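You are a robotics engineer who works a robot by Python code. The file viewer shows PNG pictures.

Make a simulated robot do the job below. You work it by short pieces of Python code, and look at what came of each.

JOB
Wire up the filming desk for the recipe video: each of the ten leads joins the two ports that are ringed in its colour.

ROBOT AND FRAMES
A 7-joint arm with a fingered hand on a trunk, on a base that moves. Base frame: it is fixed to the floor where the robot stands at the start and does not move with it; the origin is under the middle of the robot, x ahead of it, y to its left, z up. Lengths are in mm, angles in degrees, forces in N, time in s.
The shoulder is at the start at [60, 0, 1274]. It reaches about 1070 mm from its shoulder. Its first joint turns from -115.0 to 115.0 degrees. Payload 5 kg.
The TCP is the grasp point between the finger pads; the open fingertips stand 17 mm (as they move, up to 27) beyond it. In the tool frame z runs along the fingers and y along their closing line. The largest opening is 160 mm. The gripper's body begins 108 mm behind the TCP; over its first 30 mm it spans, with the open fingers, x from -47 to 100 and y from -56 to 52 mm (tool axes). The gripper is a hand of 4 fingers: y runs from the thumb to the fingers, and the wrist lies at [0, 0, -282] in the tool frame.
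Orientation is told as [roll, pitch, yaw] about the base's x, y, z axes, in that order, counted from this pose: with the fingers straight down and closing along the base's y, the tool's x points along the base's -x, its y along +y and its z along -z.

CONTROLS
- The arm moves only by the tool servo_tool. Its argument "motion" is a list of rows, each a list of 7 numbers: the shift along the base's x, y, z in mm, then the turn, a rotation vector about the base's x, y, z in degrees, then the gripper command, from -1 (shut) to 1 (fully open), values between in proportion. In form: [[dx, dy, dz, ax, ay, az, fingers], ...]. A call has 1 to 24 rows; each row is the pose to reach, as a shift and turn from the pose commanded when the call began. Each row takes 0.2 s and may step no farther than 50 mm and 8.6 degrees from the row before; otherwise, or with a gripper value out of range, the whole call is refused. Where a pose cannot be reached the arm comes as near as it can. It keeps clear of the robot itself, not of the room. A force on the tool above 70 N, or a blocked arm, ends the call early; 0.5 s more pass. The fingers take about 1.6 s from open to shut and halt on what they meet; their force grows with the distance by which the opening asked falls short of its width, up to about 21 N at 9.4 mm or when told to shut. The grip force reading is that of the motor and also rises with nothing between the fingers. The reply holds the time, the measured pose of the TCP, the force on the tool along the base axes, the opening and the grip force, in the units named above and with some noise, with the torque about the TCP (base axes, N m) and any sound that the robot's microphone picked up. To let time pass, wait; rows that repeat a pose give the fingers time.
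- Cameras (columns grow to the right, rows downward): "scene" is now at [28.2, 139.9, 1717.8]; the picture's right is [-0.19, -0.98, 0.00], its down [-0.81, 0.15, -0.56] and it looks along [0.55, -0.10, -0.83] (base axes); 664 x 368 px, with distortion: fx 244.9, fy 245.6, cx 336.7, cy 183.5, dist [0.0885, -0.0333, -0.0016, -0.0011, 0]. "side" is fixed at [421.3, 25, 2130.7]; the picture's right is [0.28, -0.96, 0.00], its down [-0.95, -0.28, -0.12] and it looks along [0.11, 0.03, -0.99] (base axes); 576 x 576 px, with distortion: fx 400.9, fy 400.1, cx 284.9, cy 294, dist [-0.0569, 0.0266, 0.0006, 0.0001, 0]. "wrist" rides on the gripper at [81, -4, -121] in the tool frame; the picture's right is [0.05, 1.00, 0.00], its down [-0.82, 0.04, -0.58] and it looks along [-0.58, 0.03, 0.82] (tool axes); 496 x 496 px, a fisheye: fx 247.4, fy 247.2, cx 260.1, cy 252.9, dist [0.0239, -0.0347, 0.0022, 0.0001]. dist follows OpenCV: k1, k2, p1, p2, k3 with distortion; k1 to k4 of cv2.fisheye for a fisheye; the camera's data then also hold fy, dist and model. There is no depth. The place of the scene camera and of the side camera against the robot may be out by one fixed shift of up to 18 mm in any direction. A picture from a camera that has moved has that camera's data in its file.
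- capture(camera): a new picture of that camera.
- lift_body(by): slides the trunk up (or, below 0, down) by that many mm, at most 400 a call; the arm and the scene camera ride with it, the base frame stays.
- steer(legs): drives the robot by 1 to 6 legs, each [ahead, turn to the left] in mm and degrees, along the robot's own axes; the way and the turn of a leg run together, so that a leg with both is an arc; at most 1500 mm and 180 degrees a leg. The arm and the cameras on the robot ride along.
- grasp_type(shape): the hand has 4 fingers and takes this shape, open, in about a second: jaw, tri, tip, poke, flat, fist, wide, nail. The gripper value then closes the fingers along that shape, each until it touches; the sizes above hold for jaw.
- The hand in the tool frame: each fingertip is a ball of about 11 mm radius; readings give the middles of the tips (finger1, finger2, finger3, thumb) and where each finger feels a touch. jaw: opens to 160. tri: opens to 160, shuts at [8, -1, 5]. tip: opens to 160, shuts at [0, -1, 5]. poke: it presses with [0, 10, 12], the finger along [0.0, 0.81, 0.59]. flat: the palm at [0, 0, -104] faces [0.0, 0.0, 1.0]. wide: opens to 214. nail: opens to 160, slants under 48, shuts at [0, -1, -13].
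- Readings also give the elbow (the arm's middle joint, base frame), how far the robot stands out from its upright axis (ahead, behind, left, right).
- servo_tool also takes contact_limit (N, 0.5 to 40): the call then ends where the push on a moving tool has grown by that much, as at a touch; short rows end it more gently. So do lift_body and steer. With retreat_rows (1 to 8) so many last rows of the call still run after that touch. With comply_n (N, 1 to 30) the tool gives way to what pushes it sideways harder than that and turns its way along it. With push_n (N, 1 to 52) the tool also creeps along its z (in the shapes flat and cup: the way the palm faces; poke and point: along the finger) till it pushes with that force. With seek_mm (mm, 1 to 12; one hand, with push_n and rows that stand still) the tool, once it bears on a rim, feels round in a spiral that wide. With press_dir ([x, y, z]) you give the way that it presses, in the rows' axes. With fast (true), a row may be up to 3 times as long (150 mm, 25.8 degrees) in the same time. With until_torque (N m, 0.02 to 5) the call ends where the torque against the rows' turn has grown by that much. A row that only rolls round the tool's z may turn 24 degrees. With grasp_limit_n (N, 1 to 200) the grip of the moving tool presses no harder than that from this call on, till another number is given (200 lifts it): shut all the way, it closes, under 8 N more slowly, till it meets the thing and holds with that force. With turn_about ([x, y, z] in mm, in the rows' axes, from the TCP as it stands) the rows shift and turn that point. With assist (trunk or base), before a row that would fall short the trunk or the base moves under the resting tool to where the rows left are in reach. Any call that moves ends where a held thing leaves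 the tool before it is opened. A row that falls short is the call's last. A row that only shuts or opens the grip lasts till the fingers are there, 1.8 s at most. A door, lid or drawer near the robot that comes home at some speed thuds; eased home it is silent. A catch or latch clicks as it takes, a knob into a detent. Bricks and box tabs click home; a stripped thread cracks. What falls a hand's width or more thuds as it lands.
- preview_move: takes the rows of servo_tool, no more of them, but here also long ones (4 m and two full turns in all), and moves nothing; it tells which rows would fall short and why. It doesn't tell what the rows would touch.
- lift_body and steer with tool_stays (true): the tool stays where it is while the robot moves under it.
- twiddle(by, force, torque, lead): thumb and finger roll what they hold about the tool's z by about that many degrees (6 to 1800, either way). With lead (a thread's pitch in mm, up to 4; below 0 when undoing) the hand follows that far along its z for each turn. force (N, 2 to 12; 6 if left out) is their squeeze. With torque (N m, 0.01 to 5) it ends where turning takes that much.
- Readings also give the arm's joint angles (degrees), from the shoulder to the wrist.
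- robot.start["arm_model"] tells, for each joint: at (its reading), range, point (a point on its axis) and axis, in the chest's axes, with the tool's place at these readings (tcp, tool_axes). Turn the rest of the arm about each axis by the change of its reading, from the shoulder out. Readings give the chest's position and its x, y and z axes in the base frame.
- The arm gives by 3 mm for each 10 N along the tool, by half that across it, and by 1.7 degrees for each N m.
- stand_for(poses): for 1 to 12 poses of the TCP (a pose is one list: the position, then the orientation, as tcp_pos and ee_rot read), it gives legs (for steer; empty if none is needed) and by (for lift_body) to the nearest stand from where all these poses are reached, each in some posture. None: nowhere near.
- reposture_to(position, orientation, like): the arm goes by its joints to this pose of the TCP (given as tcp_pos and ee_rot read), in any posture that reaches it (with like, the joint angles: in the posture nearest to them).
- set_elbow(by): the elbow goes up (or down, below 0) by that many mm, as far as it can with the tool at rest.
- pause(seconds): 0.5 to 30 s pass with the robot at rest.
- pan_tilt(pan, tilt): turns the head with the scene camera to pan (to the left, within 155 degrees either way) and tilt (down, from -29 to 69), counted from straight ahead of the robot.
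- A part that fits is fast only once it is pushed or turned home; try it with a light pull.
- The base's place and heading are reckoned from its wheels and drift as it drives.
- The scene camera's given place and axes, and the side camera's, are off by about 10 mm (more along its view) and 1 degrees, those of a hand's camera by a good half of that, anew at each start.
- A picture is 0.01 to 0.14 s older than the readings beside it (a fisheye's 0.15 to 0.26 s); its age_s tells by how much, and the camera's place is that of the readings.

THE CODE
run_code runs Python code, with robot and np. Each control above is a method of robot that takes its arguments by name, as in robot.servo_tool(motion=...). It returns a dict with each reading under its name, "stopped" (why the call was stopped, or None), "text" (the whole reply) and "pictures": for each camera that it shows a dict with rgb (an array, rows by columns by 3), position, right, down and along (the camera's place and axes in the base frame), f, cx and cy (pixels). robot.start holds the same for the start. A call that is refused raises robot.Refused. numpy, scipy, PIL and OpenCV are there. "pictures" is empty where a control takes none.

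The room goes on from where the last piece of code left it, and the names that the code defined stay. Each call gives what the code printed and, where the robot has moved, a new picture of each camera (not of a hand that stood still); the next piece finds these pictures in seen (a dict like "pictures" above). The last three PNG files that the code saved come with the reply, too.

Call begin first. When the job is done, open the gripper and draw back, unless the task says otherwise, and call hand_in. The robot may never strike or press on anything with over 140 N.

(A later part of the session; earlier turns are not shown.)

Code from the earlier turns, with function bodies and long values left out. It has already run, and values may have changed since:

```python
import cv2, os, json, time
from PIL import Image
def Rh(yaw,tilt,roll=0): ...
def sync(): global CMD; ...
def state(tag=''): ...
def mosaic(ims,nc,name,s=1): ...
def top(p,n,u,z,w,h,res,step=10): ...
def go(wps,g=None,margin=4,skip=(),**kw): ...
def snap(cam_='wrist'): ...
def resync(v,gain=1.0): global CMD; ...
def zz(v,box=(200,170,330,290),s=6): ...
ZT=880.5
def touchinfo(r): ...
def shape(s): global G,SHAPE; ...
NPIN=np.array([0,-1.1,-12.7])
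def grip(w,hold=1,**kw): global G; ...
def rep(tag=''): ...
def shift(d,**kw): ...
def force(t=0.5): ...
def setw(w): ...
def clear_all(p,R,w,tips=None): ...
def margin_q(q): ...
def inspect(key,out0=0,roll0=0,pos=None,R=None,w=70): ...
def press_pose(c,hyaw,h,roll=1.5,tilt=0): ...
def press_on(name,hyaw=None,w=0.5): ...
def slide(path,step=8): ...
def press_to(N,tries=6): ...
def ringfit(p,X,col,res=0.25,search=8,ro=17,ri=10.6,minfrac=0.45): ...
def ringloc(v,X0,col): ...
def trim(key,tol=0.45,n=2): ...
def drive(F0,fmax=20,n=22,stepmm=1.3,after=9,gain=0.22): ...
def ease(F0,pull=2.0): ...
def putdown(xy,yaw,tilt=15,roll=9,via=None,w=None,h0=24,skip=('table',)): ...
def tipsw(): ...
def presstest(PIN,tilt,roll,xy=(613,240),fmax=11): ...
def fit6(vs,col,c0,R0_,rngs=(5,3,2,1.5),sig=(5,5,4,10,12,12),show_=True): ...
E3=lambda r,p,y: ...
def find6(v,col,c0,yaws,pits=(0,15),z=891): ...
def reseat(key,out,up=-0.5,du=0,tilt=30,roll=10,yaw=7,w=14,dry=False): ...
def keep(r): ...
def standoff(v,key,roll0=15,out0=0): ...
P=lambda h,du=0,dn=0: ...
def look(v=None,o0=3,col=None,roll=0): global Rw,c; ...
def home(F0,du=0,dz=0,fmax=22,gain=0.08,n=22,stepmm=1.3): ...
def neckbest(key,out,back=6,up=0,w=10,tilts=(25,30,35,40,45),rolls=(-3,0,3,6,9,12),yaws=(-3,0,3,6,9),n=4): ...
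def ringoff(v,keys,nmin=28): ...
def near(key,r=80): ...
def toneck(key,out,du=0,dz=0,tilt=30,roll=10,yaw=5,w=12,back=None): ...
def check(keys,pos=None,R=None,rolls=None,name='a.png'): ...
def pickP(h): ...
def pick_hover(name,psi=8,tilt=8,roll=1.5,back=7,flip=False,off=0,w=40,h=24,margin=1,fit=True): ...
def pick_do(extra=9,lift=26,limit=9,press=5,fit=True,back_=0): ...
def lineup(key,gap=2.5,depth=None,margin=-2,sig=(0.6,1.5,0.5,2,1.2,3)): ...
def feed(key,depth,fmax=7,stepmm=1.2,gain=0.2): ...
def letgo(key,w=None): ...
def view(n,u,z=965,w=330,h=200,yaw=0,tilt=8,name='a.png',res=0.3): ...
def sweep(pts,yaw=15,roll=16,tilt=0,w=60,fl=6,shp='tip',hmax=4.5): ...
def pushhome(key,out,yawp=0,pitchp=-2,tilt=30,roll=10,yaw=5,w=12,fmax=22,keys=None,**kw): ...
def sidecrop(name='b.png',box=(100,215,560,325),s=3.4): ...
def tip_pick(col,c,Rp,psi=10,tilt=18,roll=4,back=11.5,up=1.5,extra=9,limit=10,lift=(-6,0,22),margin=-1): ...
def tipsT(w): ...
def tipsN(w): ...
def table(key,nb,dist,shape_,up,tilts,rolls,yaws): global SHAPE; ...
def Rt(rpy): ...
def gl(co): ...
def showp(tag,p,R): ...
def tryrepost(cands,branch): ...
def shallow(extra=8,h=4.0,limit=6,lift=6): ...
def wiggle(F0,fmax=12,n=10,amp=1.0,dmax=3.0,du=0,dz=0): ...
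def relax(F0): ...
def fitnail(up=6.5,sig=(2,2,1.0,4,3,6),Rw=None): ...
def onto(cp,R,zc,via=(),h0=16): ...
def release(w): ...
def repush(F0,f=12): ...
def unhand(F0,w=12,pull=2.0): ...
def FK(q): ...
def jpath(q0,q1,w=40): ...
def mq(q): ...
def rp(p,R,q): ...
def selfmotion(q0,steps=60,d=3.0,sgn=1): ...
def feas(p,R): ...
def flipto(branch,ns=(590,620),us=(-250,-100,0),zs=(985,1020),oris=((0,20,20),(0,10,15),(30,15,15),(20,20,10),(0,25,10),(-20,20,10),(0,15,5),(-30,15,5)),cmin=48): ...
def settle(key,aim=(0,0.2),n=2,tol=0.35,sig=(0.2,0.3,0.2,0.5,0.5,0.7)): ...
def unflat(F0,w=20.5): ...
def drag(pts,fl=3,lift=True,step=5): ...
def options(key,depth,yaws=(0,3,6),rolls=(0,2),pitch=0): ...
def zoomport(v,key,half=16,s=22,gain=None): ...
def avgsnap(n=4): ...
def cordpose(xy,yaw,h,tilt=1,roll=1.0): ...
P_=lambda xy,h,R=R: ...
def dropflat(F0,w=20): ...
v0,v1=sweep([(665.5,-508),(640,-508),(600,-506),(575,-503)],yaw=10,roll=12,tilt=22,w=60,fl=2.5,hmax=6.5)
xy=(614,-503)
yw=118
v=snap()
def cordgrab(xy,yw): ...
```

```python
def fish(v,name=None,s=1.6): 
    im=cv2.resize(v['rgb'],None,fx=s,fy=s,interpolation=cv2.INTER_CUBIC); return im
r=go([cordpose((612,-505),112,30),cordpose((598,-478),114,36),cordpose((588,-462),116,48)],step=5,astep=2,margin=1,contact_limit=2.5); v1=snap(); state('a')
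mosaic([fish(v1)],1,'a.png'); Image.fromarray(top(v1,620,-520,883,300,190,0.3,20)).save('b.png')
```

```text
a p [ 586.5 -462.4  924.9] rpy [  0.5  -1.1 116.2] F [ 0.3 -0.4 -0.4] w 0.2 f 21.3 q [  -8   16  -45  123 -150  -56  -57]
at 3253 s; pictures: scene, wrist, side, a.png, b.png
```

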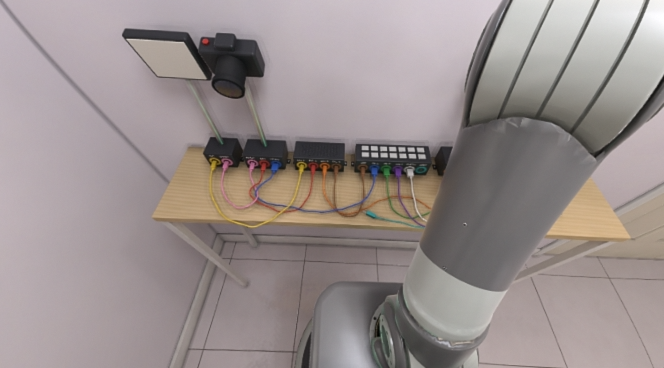

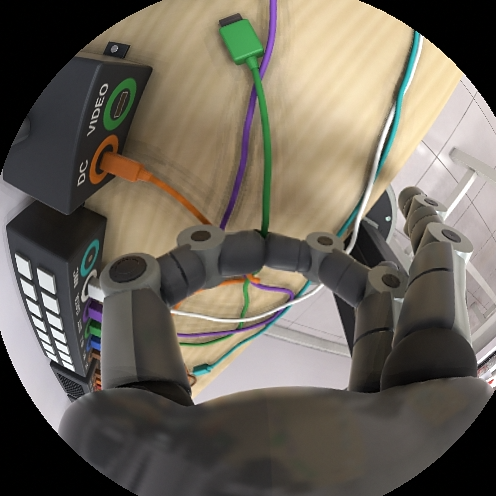

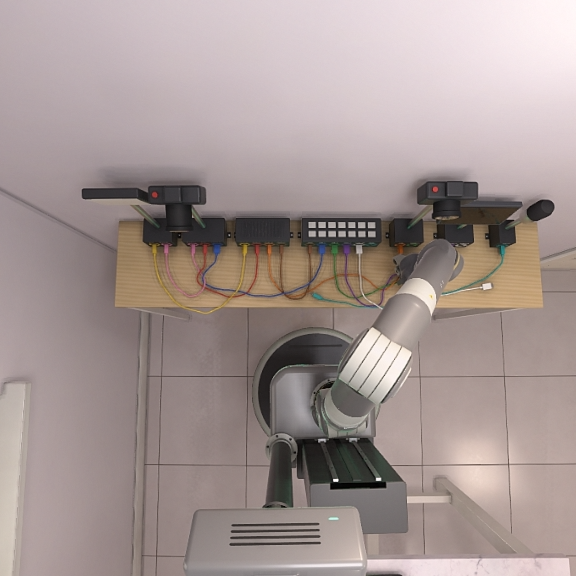

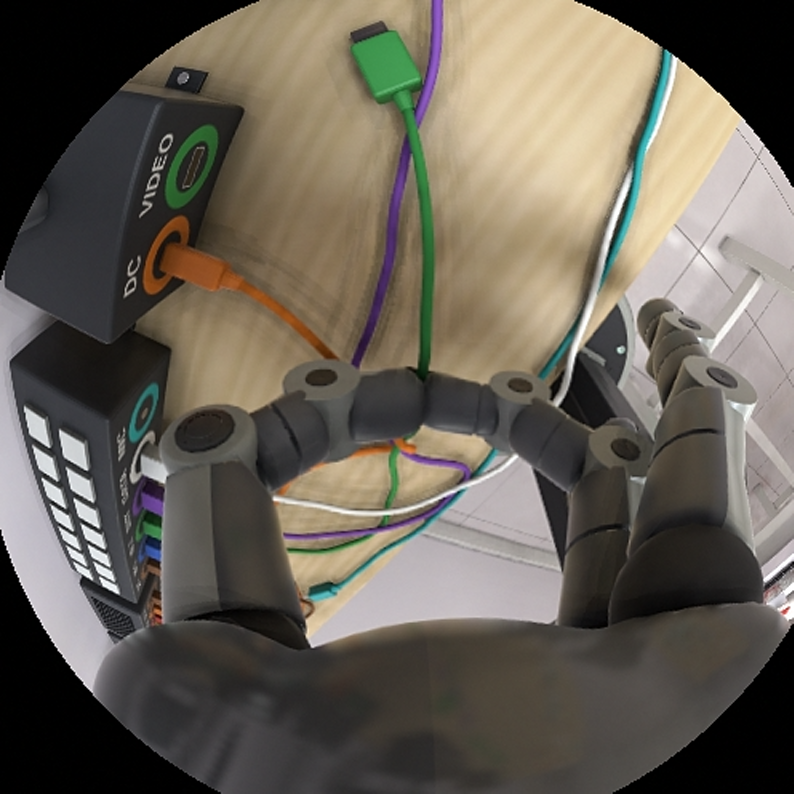

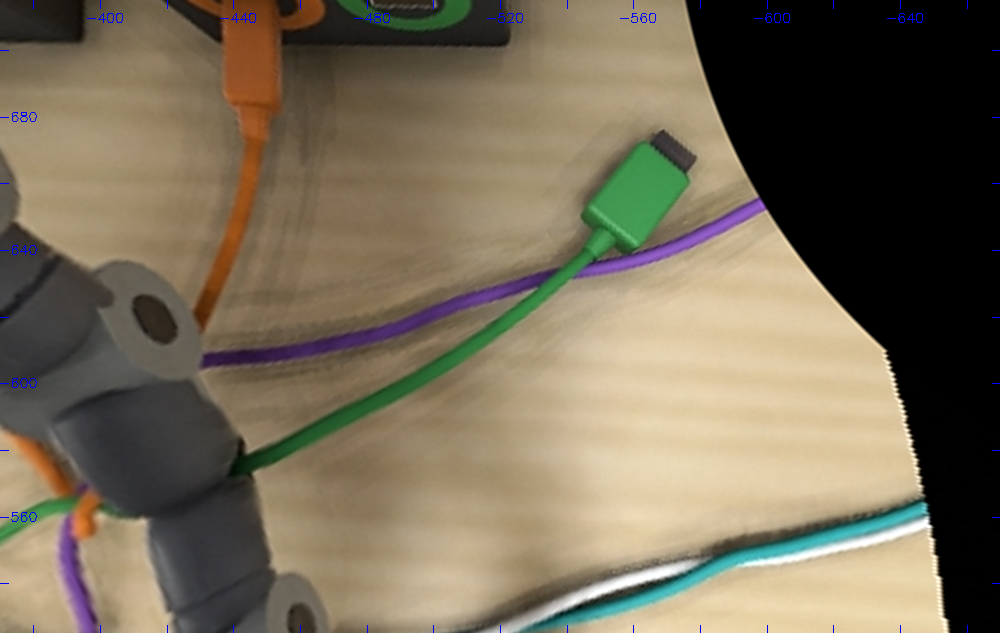

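```python
r=go([cordpose((590,-485),120,75),cordpose((585,-500),125,92)],step=5,astep=2,margin=1,contact_limit=2.5); v1=snap(); state('a')
r=go([cordpose((560,-505),125,95)],step=5,astep=2,margin=1,contact_limit=2.5); v2=snap(); state('a')
mosaic([fish(v1,s=1.3),fish(v2,s=1.3)],2,'a.png'); Image.fromarray(top(v2,620,-520,883,300,190,0.3,20)).save('b.png')
```

```text
a p [ 585.6 -498.8  968.9] rpy [  0.4  -1.2 125.2] F [-0.4 -0.1 -0.5] w 0.2 f 21.2 q [  -4   14  -46  118 -151  -64  -65]
a p [ 559.8 -505.2  970.9] rpy [  0.5  -1.1 125.3] F [ 0.3  0.1 -0.4] w 0.2 f 21.5 q [  -4   11  -47  120 -153  -63  -66]
at 3259 s; pictures: scene, wrist, side, a.png, b.png
```

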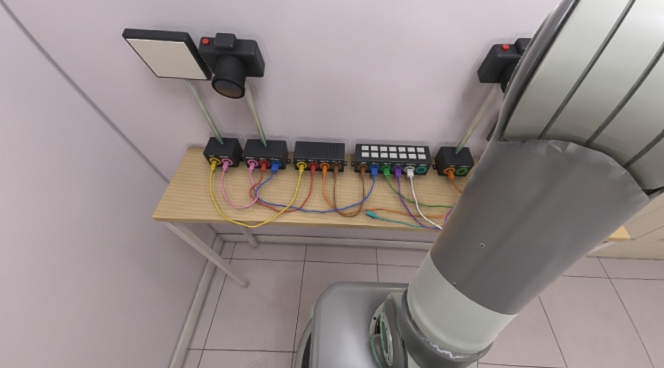

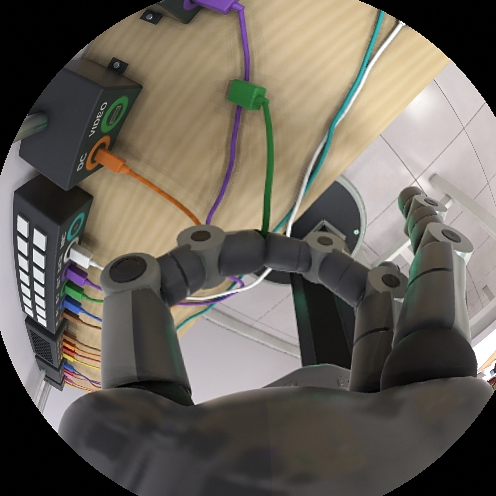

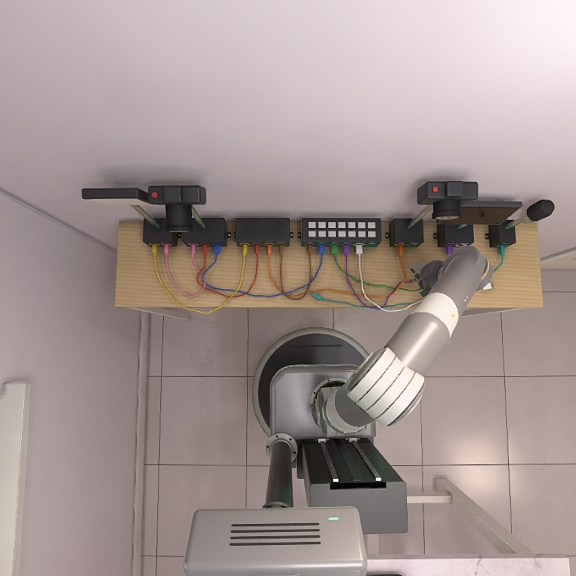

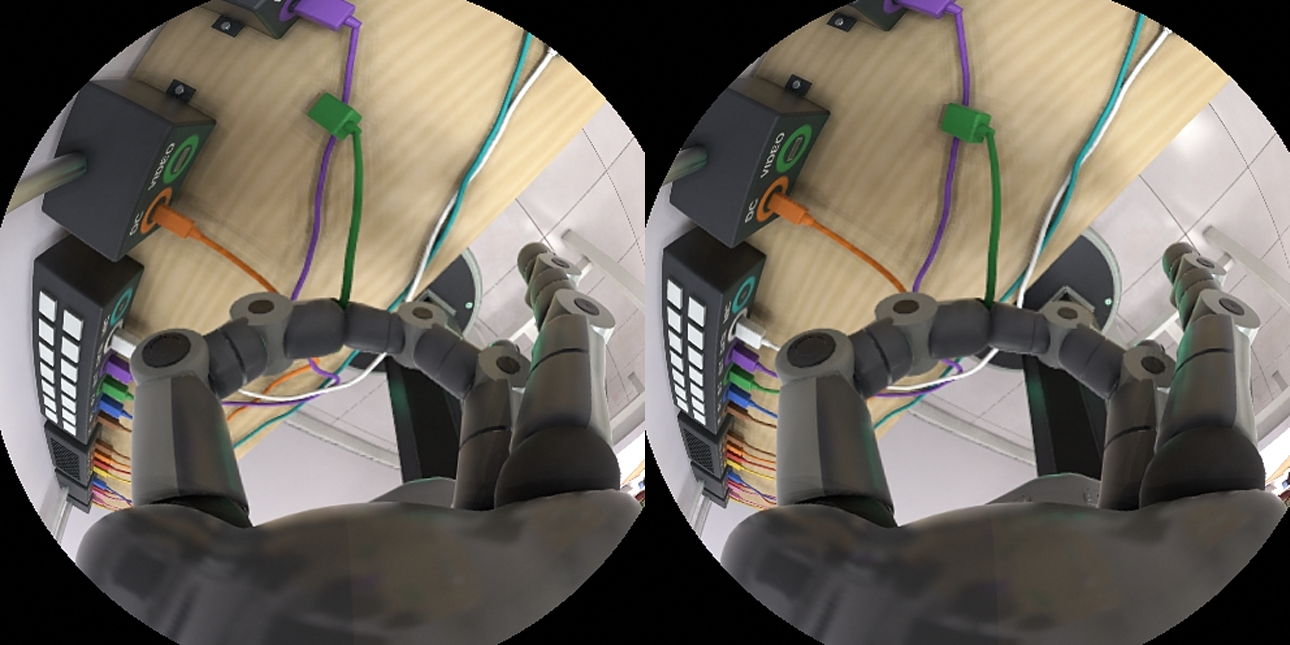

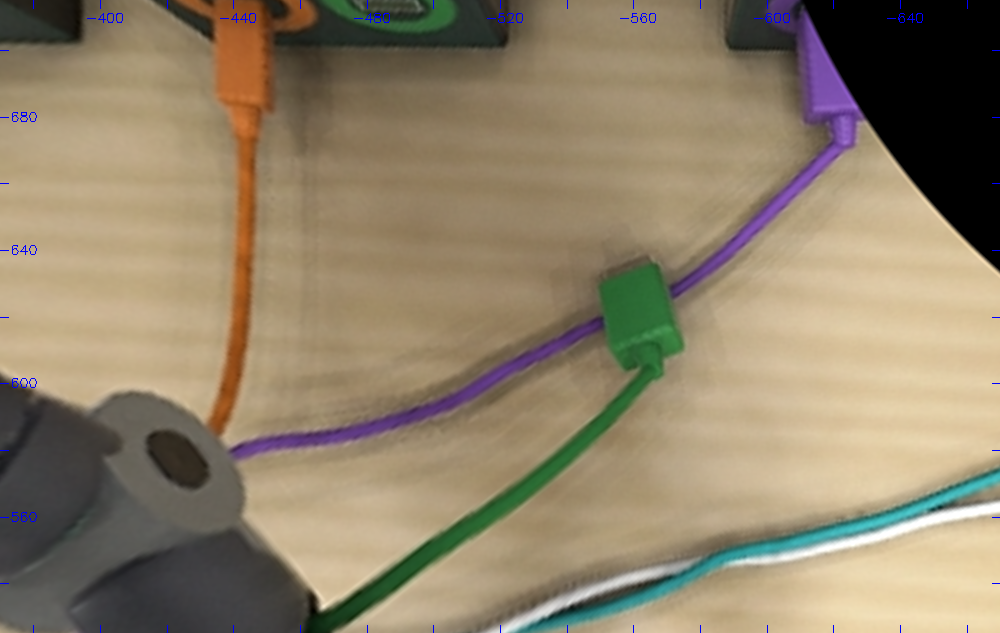

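```python
r=go([cordpose((560,-505),122,118)],step=4,astep=2,margin=1,contact_limit=2.0); v1=snap(); state('a')
r=go([cordpose((572,-515),88,118)],step=4,astep=3,margin=1,contact_limit=2.0); force(); v2=snap(); state('a')
mosaic([fish(v1,s=1.3),fish(v2,s=1.3)],2,'a.png'); Image.fromarray(top(v2,610,-540,883,300,200,0.3,20)).save('b.png')
```

```text
a p [ 560.8 -503.6  995.8] rpy [  0.7  -1.1 122.5] F [ 0.2 -0.1 -0.7] w 0.2 f 21.3 q [  -5    9  -48  118 -154  -67  -60]
a p [ 572.6 -513.2  993.7] rpy [ 0.2 -1.3 88.4] F [ 0.2  0.3 -0.2] w 0.2 f 21.1 q [  -7   12  -52  116 -149  -68  -30]
at 3265 s; pictures: scene, wrist, side, a.png, b.png
```

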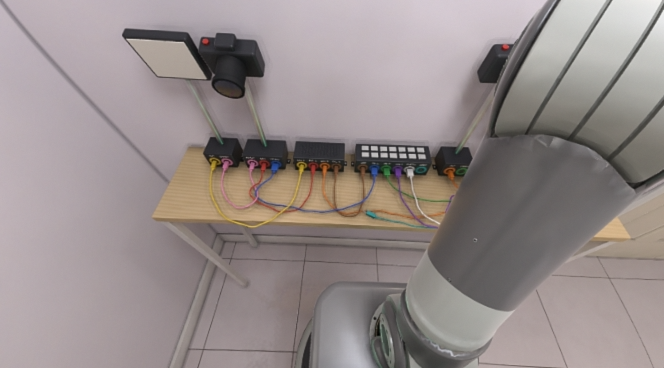

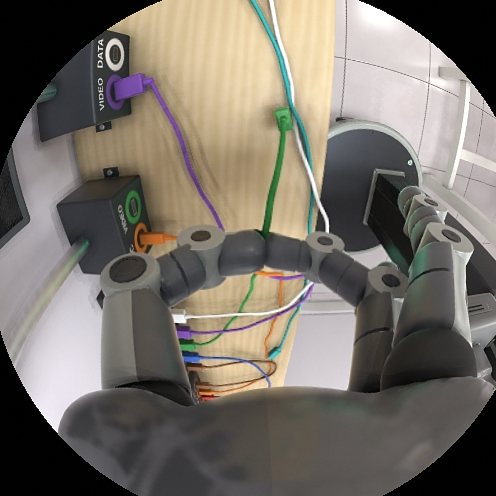

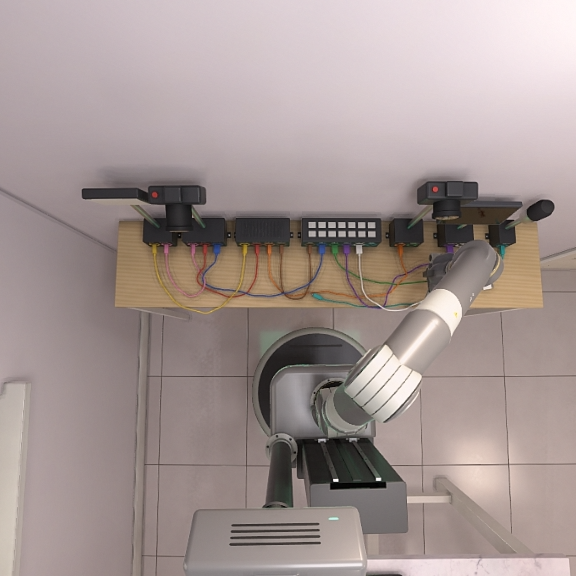

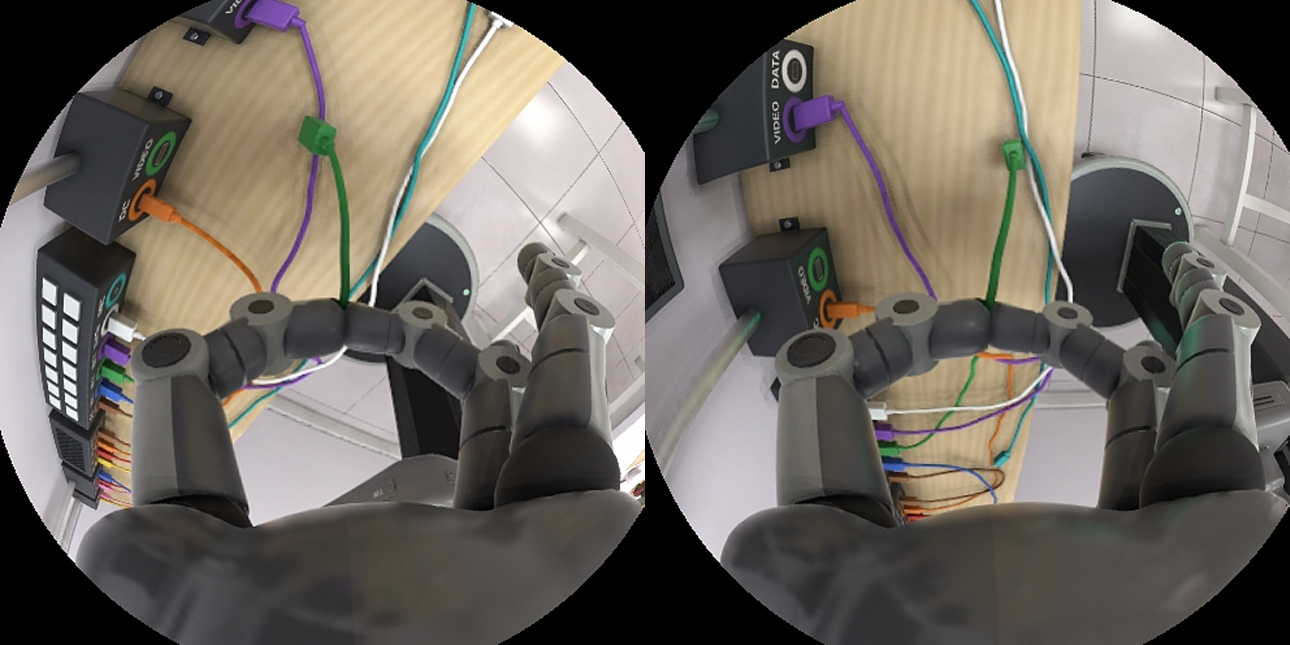

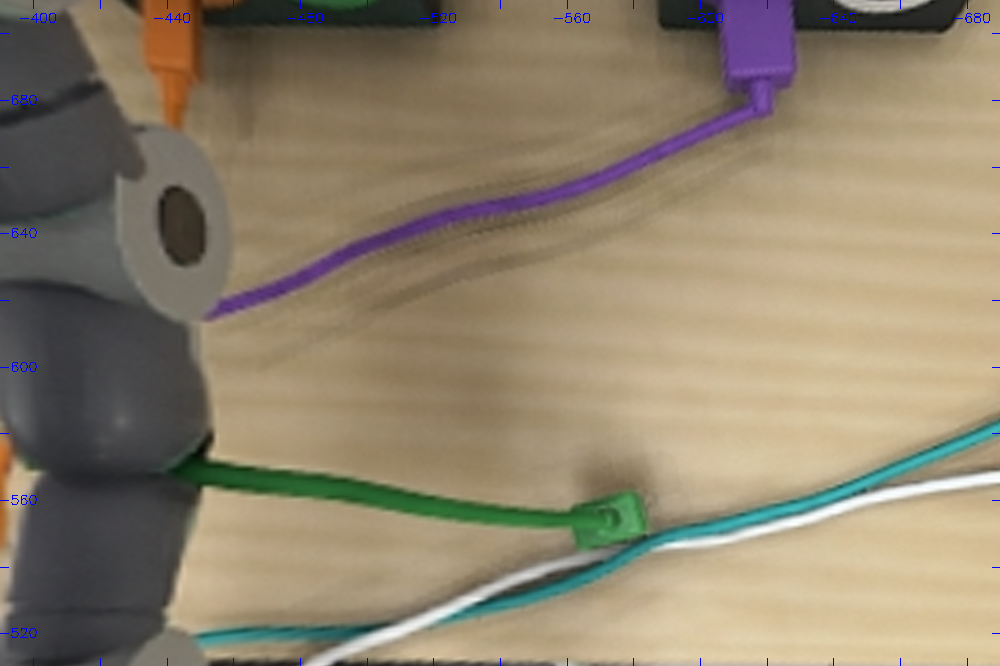

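```python
va=avgsnap(); 
def crop(v,x0,y0,x1,y1,s=8): return cv2.resize(v['rgb'][y0:y1,x0:x1],None,fx=s,fy=s,interpolation=cv2.INTER_CUBIC)
a_=crop(va,245,85,325,165)
r=go([cordpose((600,-515),92,119)],step=4,astep=3,margin=1,contact_limit=2.0); force(); vb=avgsnap(); state('a')
mosaic([a_,crop(vb,235,85,315,165)],2,'a.png'); Image.fromarray(top(vb,610,-540,883,300,200,0.3,20)).save('b.png')
```

```text
a p [ 600.5 -513.3  995.7] rpy [ 0.1 -1.2 92.3] F [0.1 0.1 0.2] w 0.2 f 21.0 q [  -6   16  -49  112 -146  -70  -33]
at 3272 s; pictures: scene, wrist, side, a.png, b.png
```

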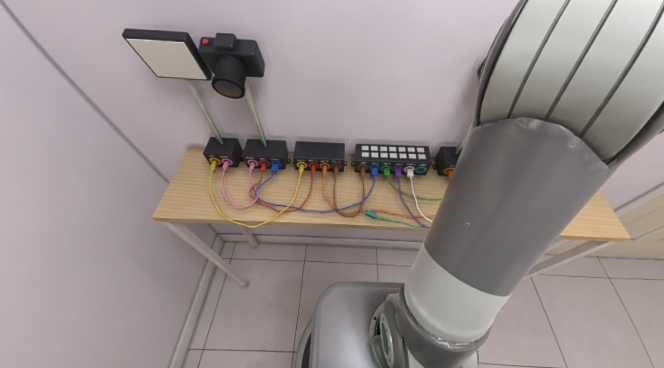

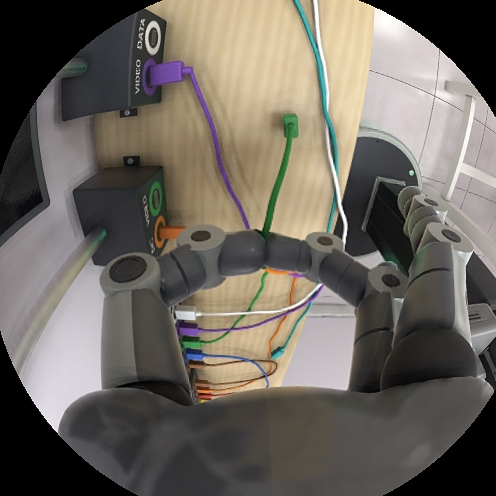

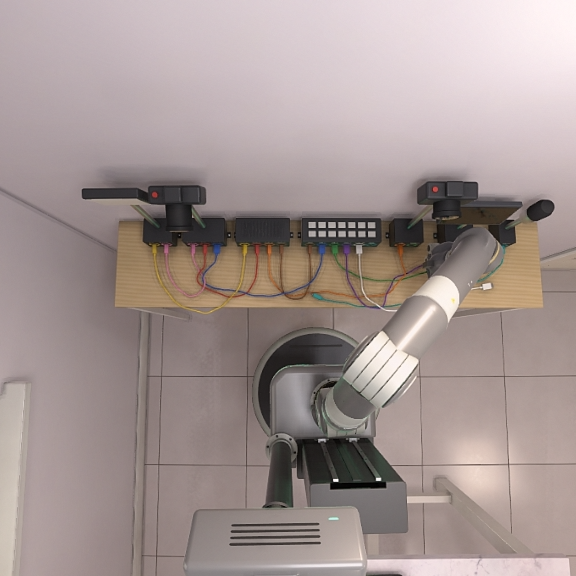

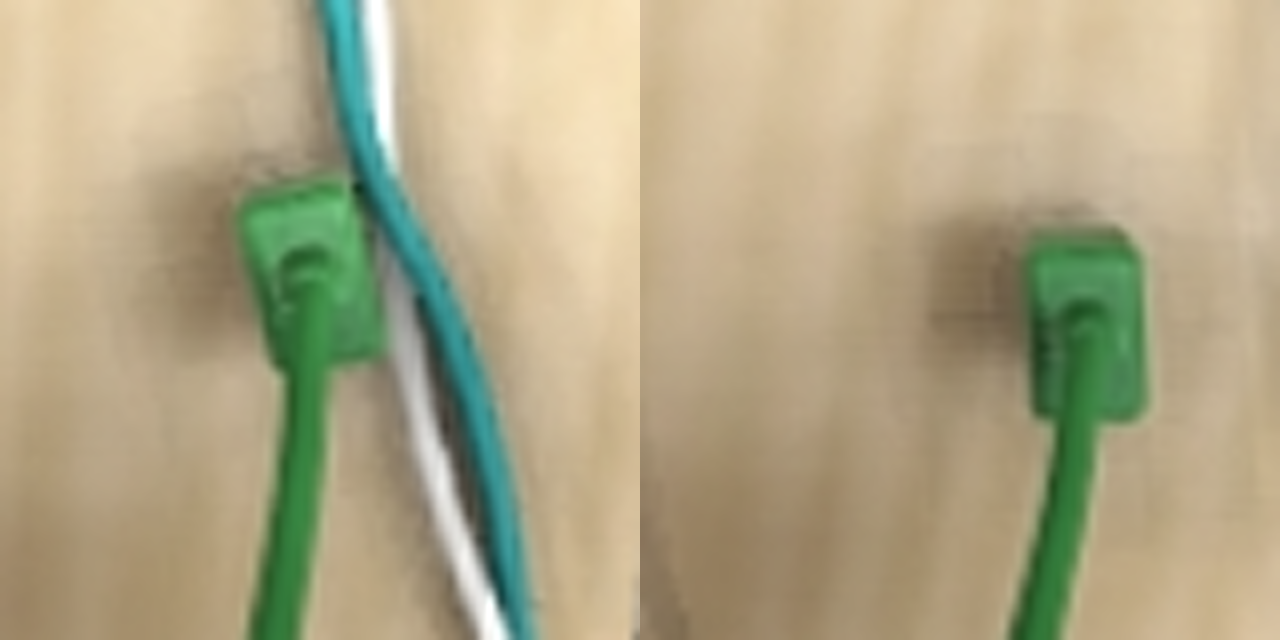

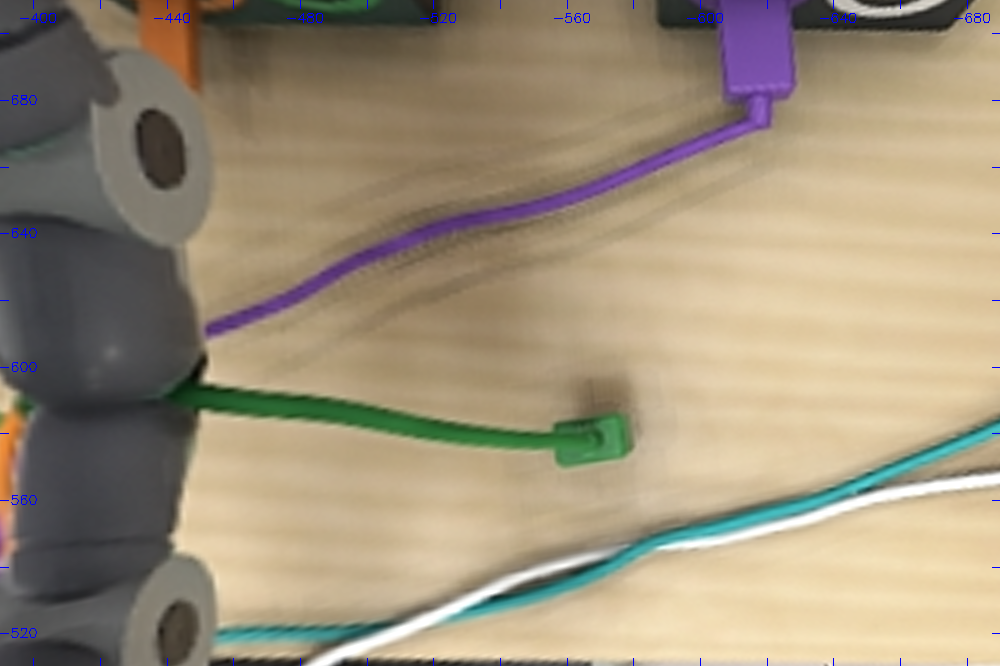

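```python
r=go([cordpose((616,-527),118,121)],step=4,astep=3,margin=1,contact_limit=2.0); force(); v1=snap(); state('a')
r=go([cordpose((616,-527),118,111),cordpose((592,-529),118,100)],step=3,astep=3,margin=1,contact_limit=2.0); force(); v2=snap(); state('a')
mosaic([fish(v1,s=1.3),fish(v2,s=1.3)],2,'a.png'); Image.fromarray(np.vstack([top(x,610,-560,883,240,160,0.3,20) for x in (v1,v2)])).save('b.png')
```

```text
a p [ 615.8 -525.4  998.4] rpy [  0.2  -1.1 118.2] F [-0.1 -0.2 -0.2] w 0.2 f 21.0 q [   0   18  -44  108 -146  -71  -58]
a p [ 591.6 -528.3  977.2] rpy [  0.2  -1.1 118.2] F [ 0.2 -0.1 -0. ] w 0.2 f 20.9 q [   0   17  -45  113 -148  -67  -61]
at 3279 s; pictures: scene, wrist, side, a.png, b.png
```

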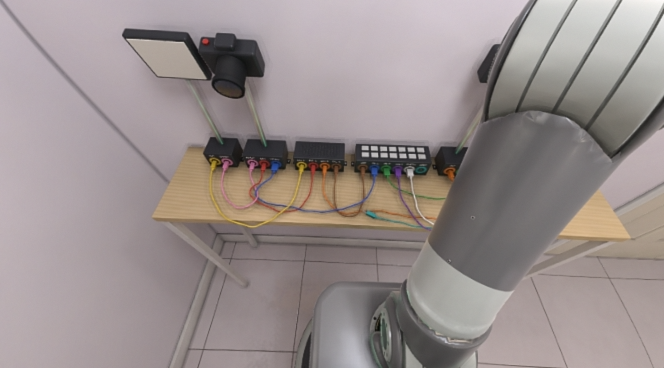

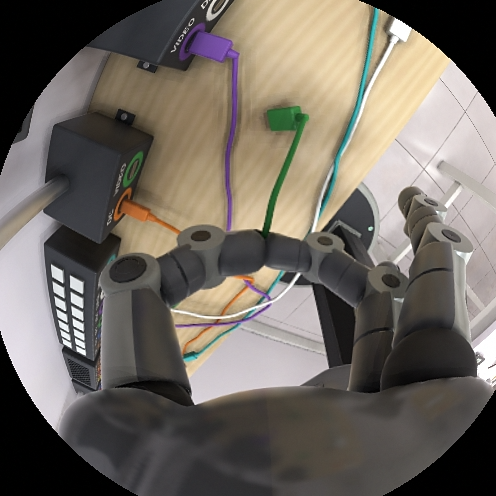

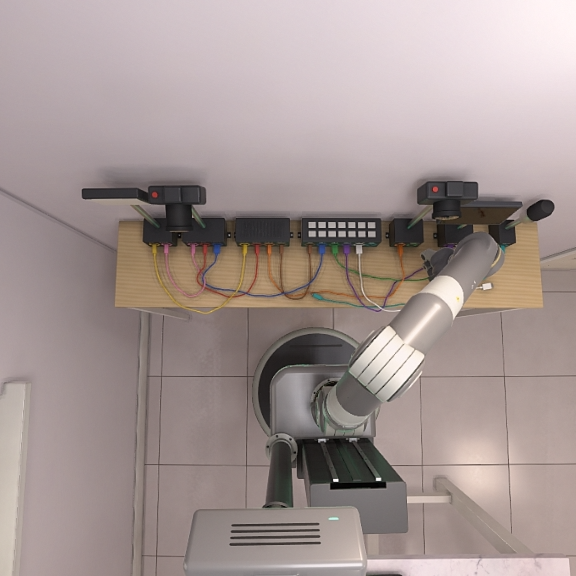

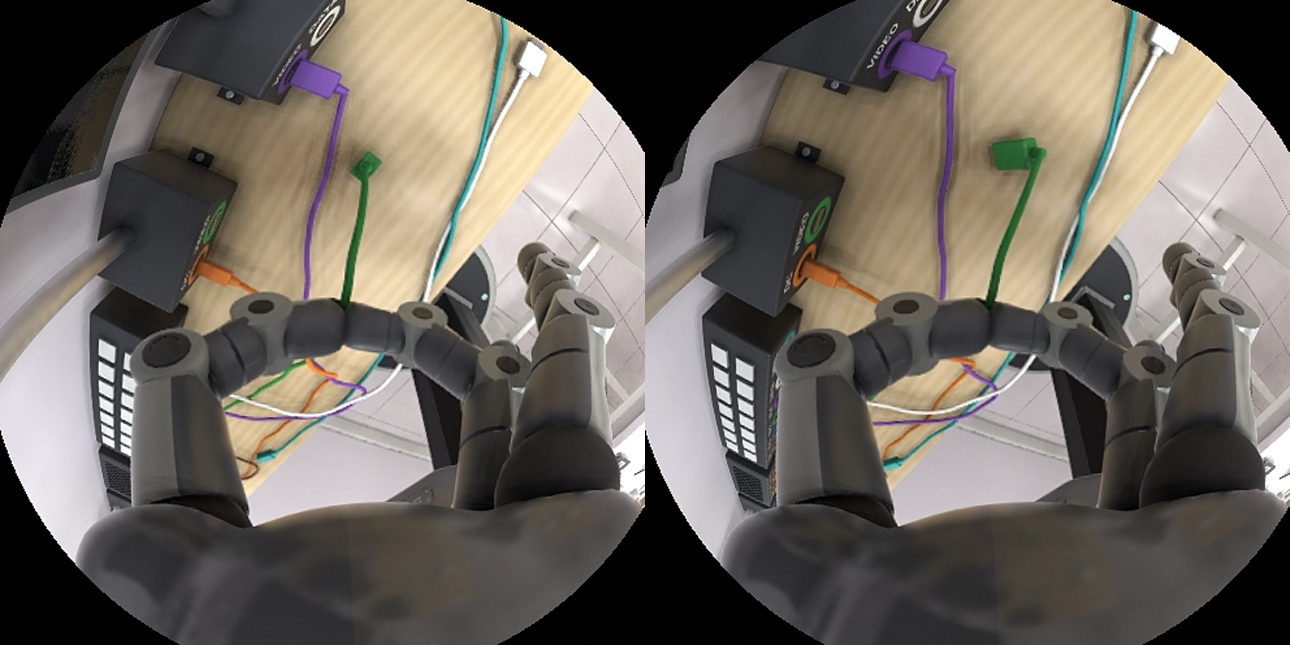

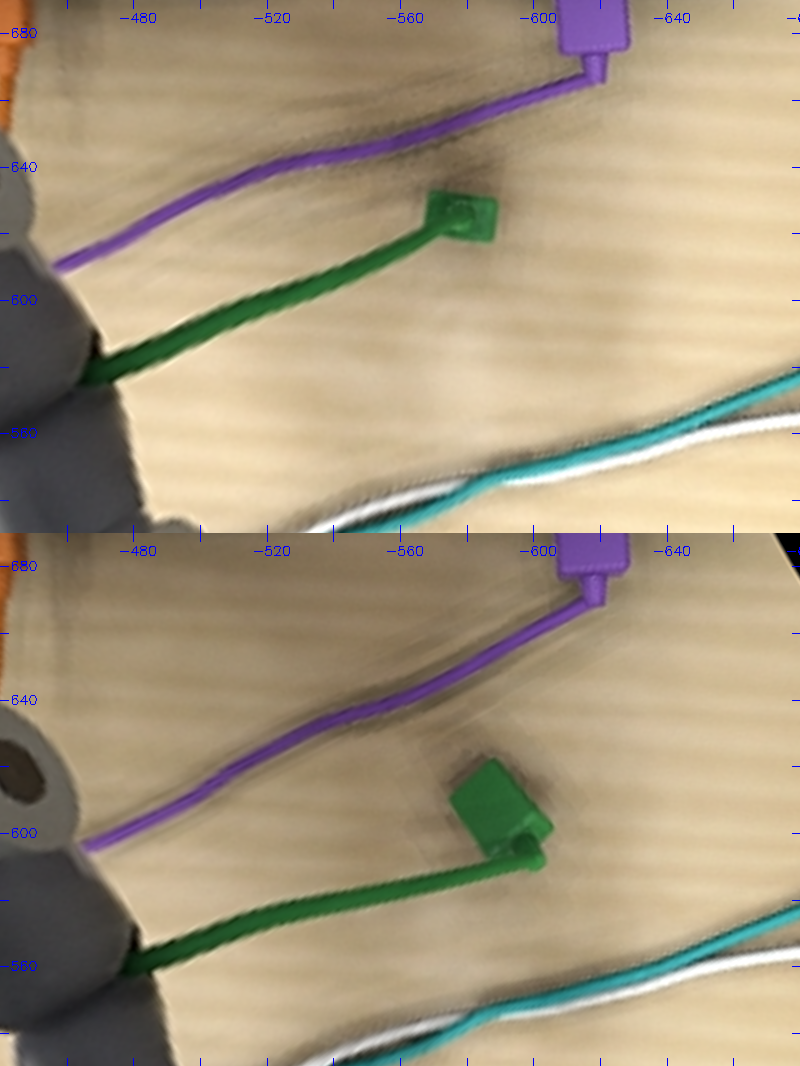

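```python
r=go([cordpose((585,-515),112,82)],step=3,astep=3,margin=1,contact_limit=2.0); force(); v1=snap(); state('a')
r=go([cordpose((578,-485),105,60)],step=3,astep=3,margin=1,contact_limit=2.0); force(); v2=snap(); state('a')
mosaic([fish(v1,s=1.3),fish(v2,s=1.3)],2,'a.png'); Image.fromarray(np.vstack([top(x,600,-540,883,240,160,0.3,20) for x in (v1,v2)])).save('b.png')
```

```text
a p [ 583.5 -513.3  956.9] rpy [  0.6  -1.3 112.1] F [ 0.1 -0.4  0. ] w 0.2 f 20.8 q [  -2   17  -46  117 -148  -63  -56]
a p [ 578.4 -484.   936.9] rpy [  0.6  -1.2 105.5] F [-0.  -0.2  0.2] w 0.2 f 20.9 q [  -6   16  -46  122 -149  -58  -49]
at 3286 s; pictures: scene, wrist, side, a.png, b.png
```

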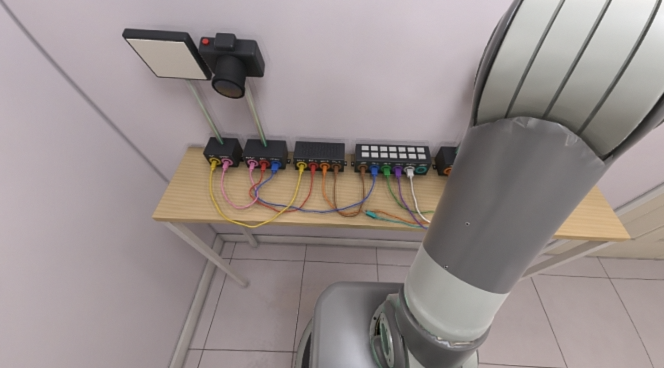

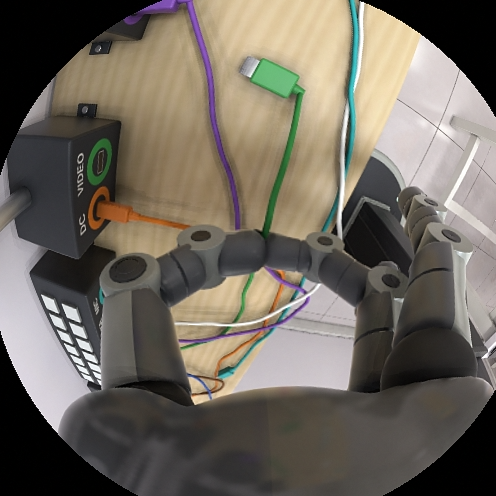

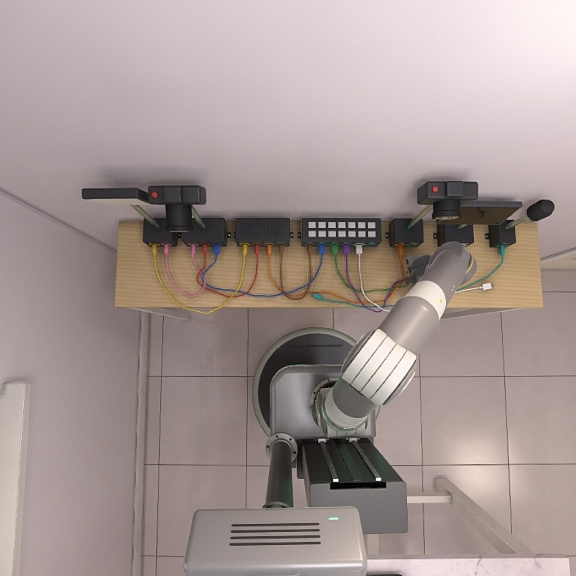

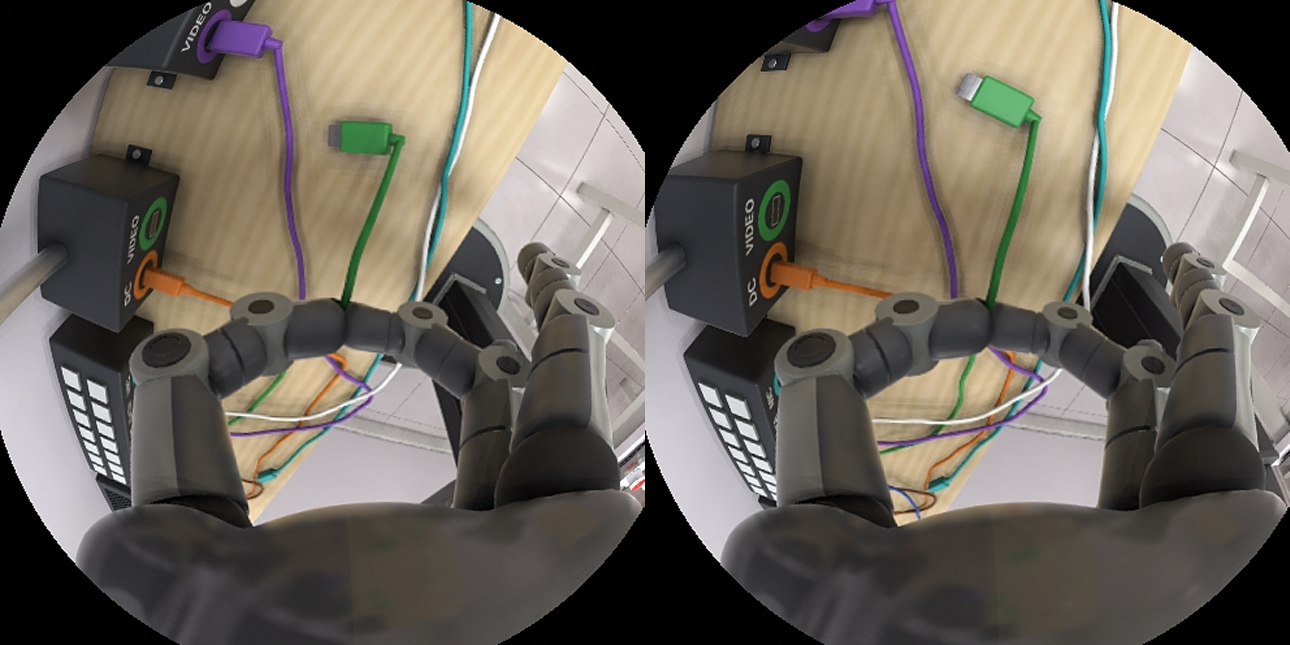

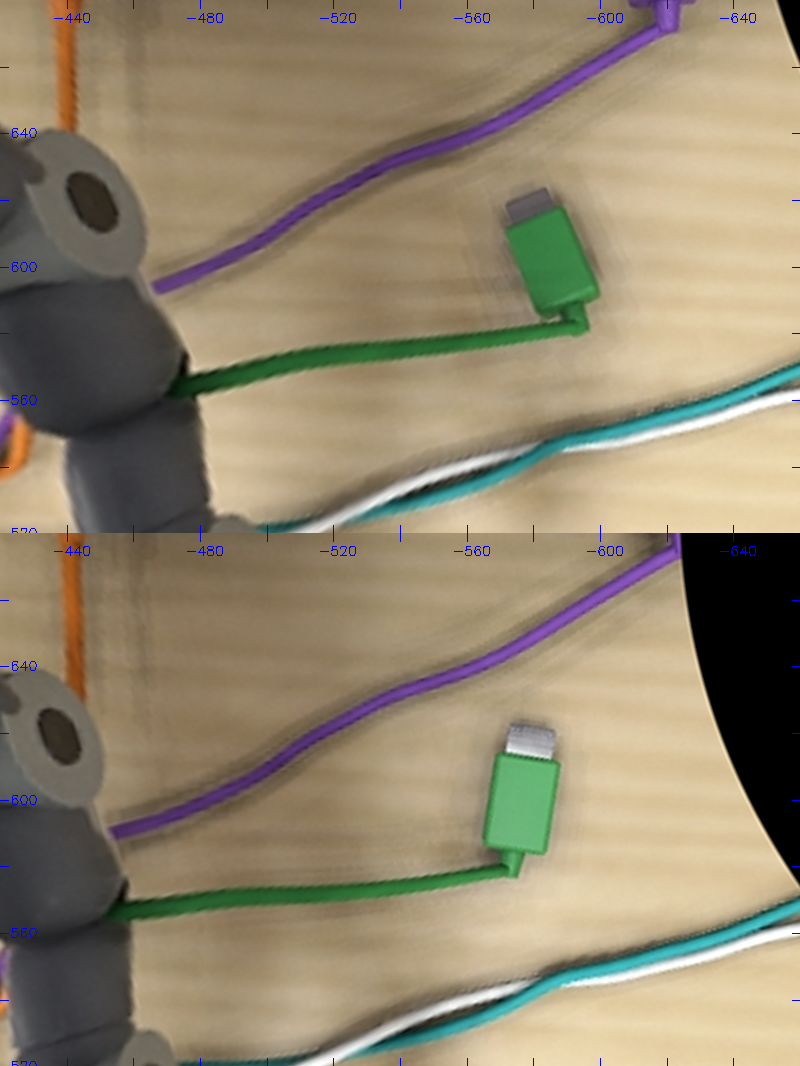

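```python
r=go([cordpose((580,-470),100,38),cordpose((582,-466),98,27)],step=3,astep=3,margin=1,contact_limit=2.0); state('a')
setw(22); force(); go([cordpose((582,-468),98,60)],step=8,margin=None); 
go([((590,-520,1000),Rh(50,6,3))],margin=2)
v1=view(600,-560,z=1005,w=420,h=230,name='a.png',res=0.35)
v2=view(600,-360,z=1010,w=420,h=230,name='b.png',res=0.35); state()
```

```text
a p [ 582.6 -463.6  903.1] rpy [ 0.5 -1.2 98.3] F [ 0.5 -0.4  0.5] w 0.2 f 21.4 q [  -7   19  -45  125 -147  -52  -45]
 p [ 601.  -358.2 1011. ] rpy [-0.1 -8.   0.1] F [0.4 0.  0.3] w 128.6 f 0.1 q [   2   -6  -17  129 -164  -57   86]
at 3302 s; pictures: scene, wrist, side, a.png, b.png
```

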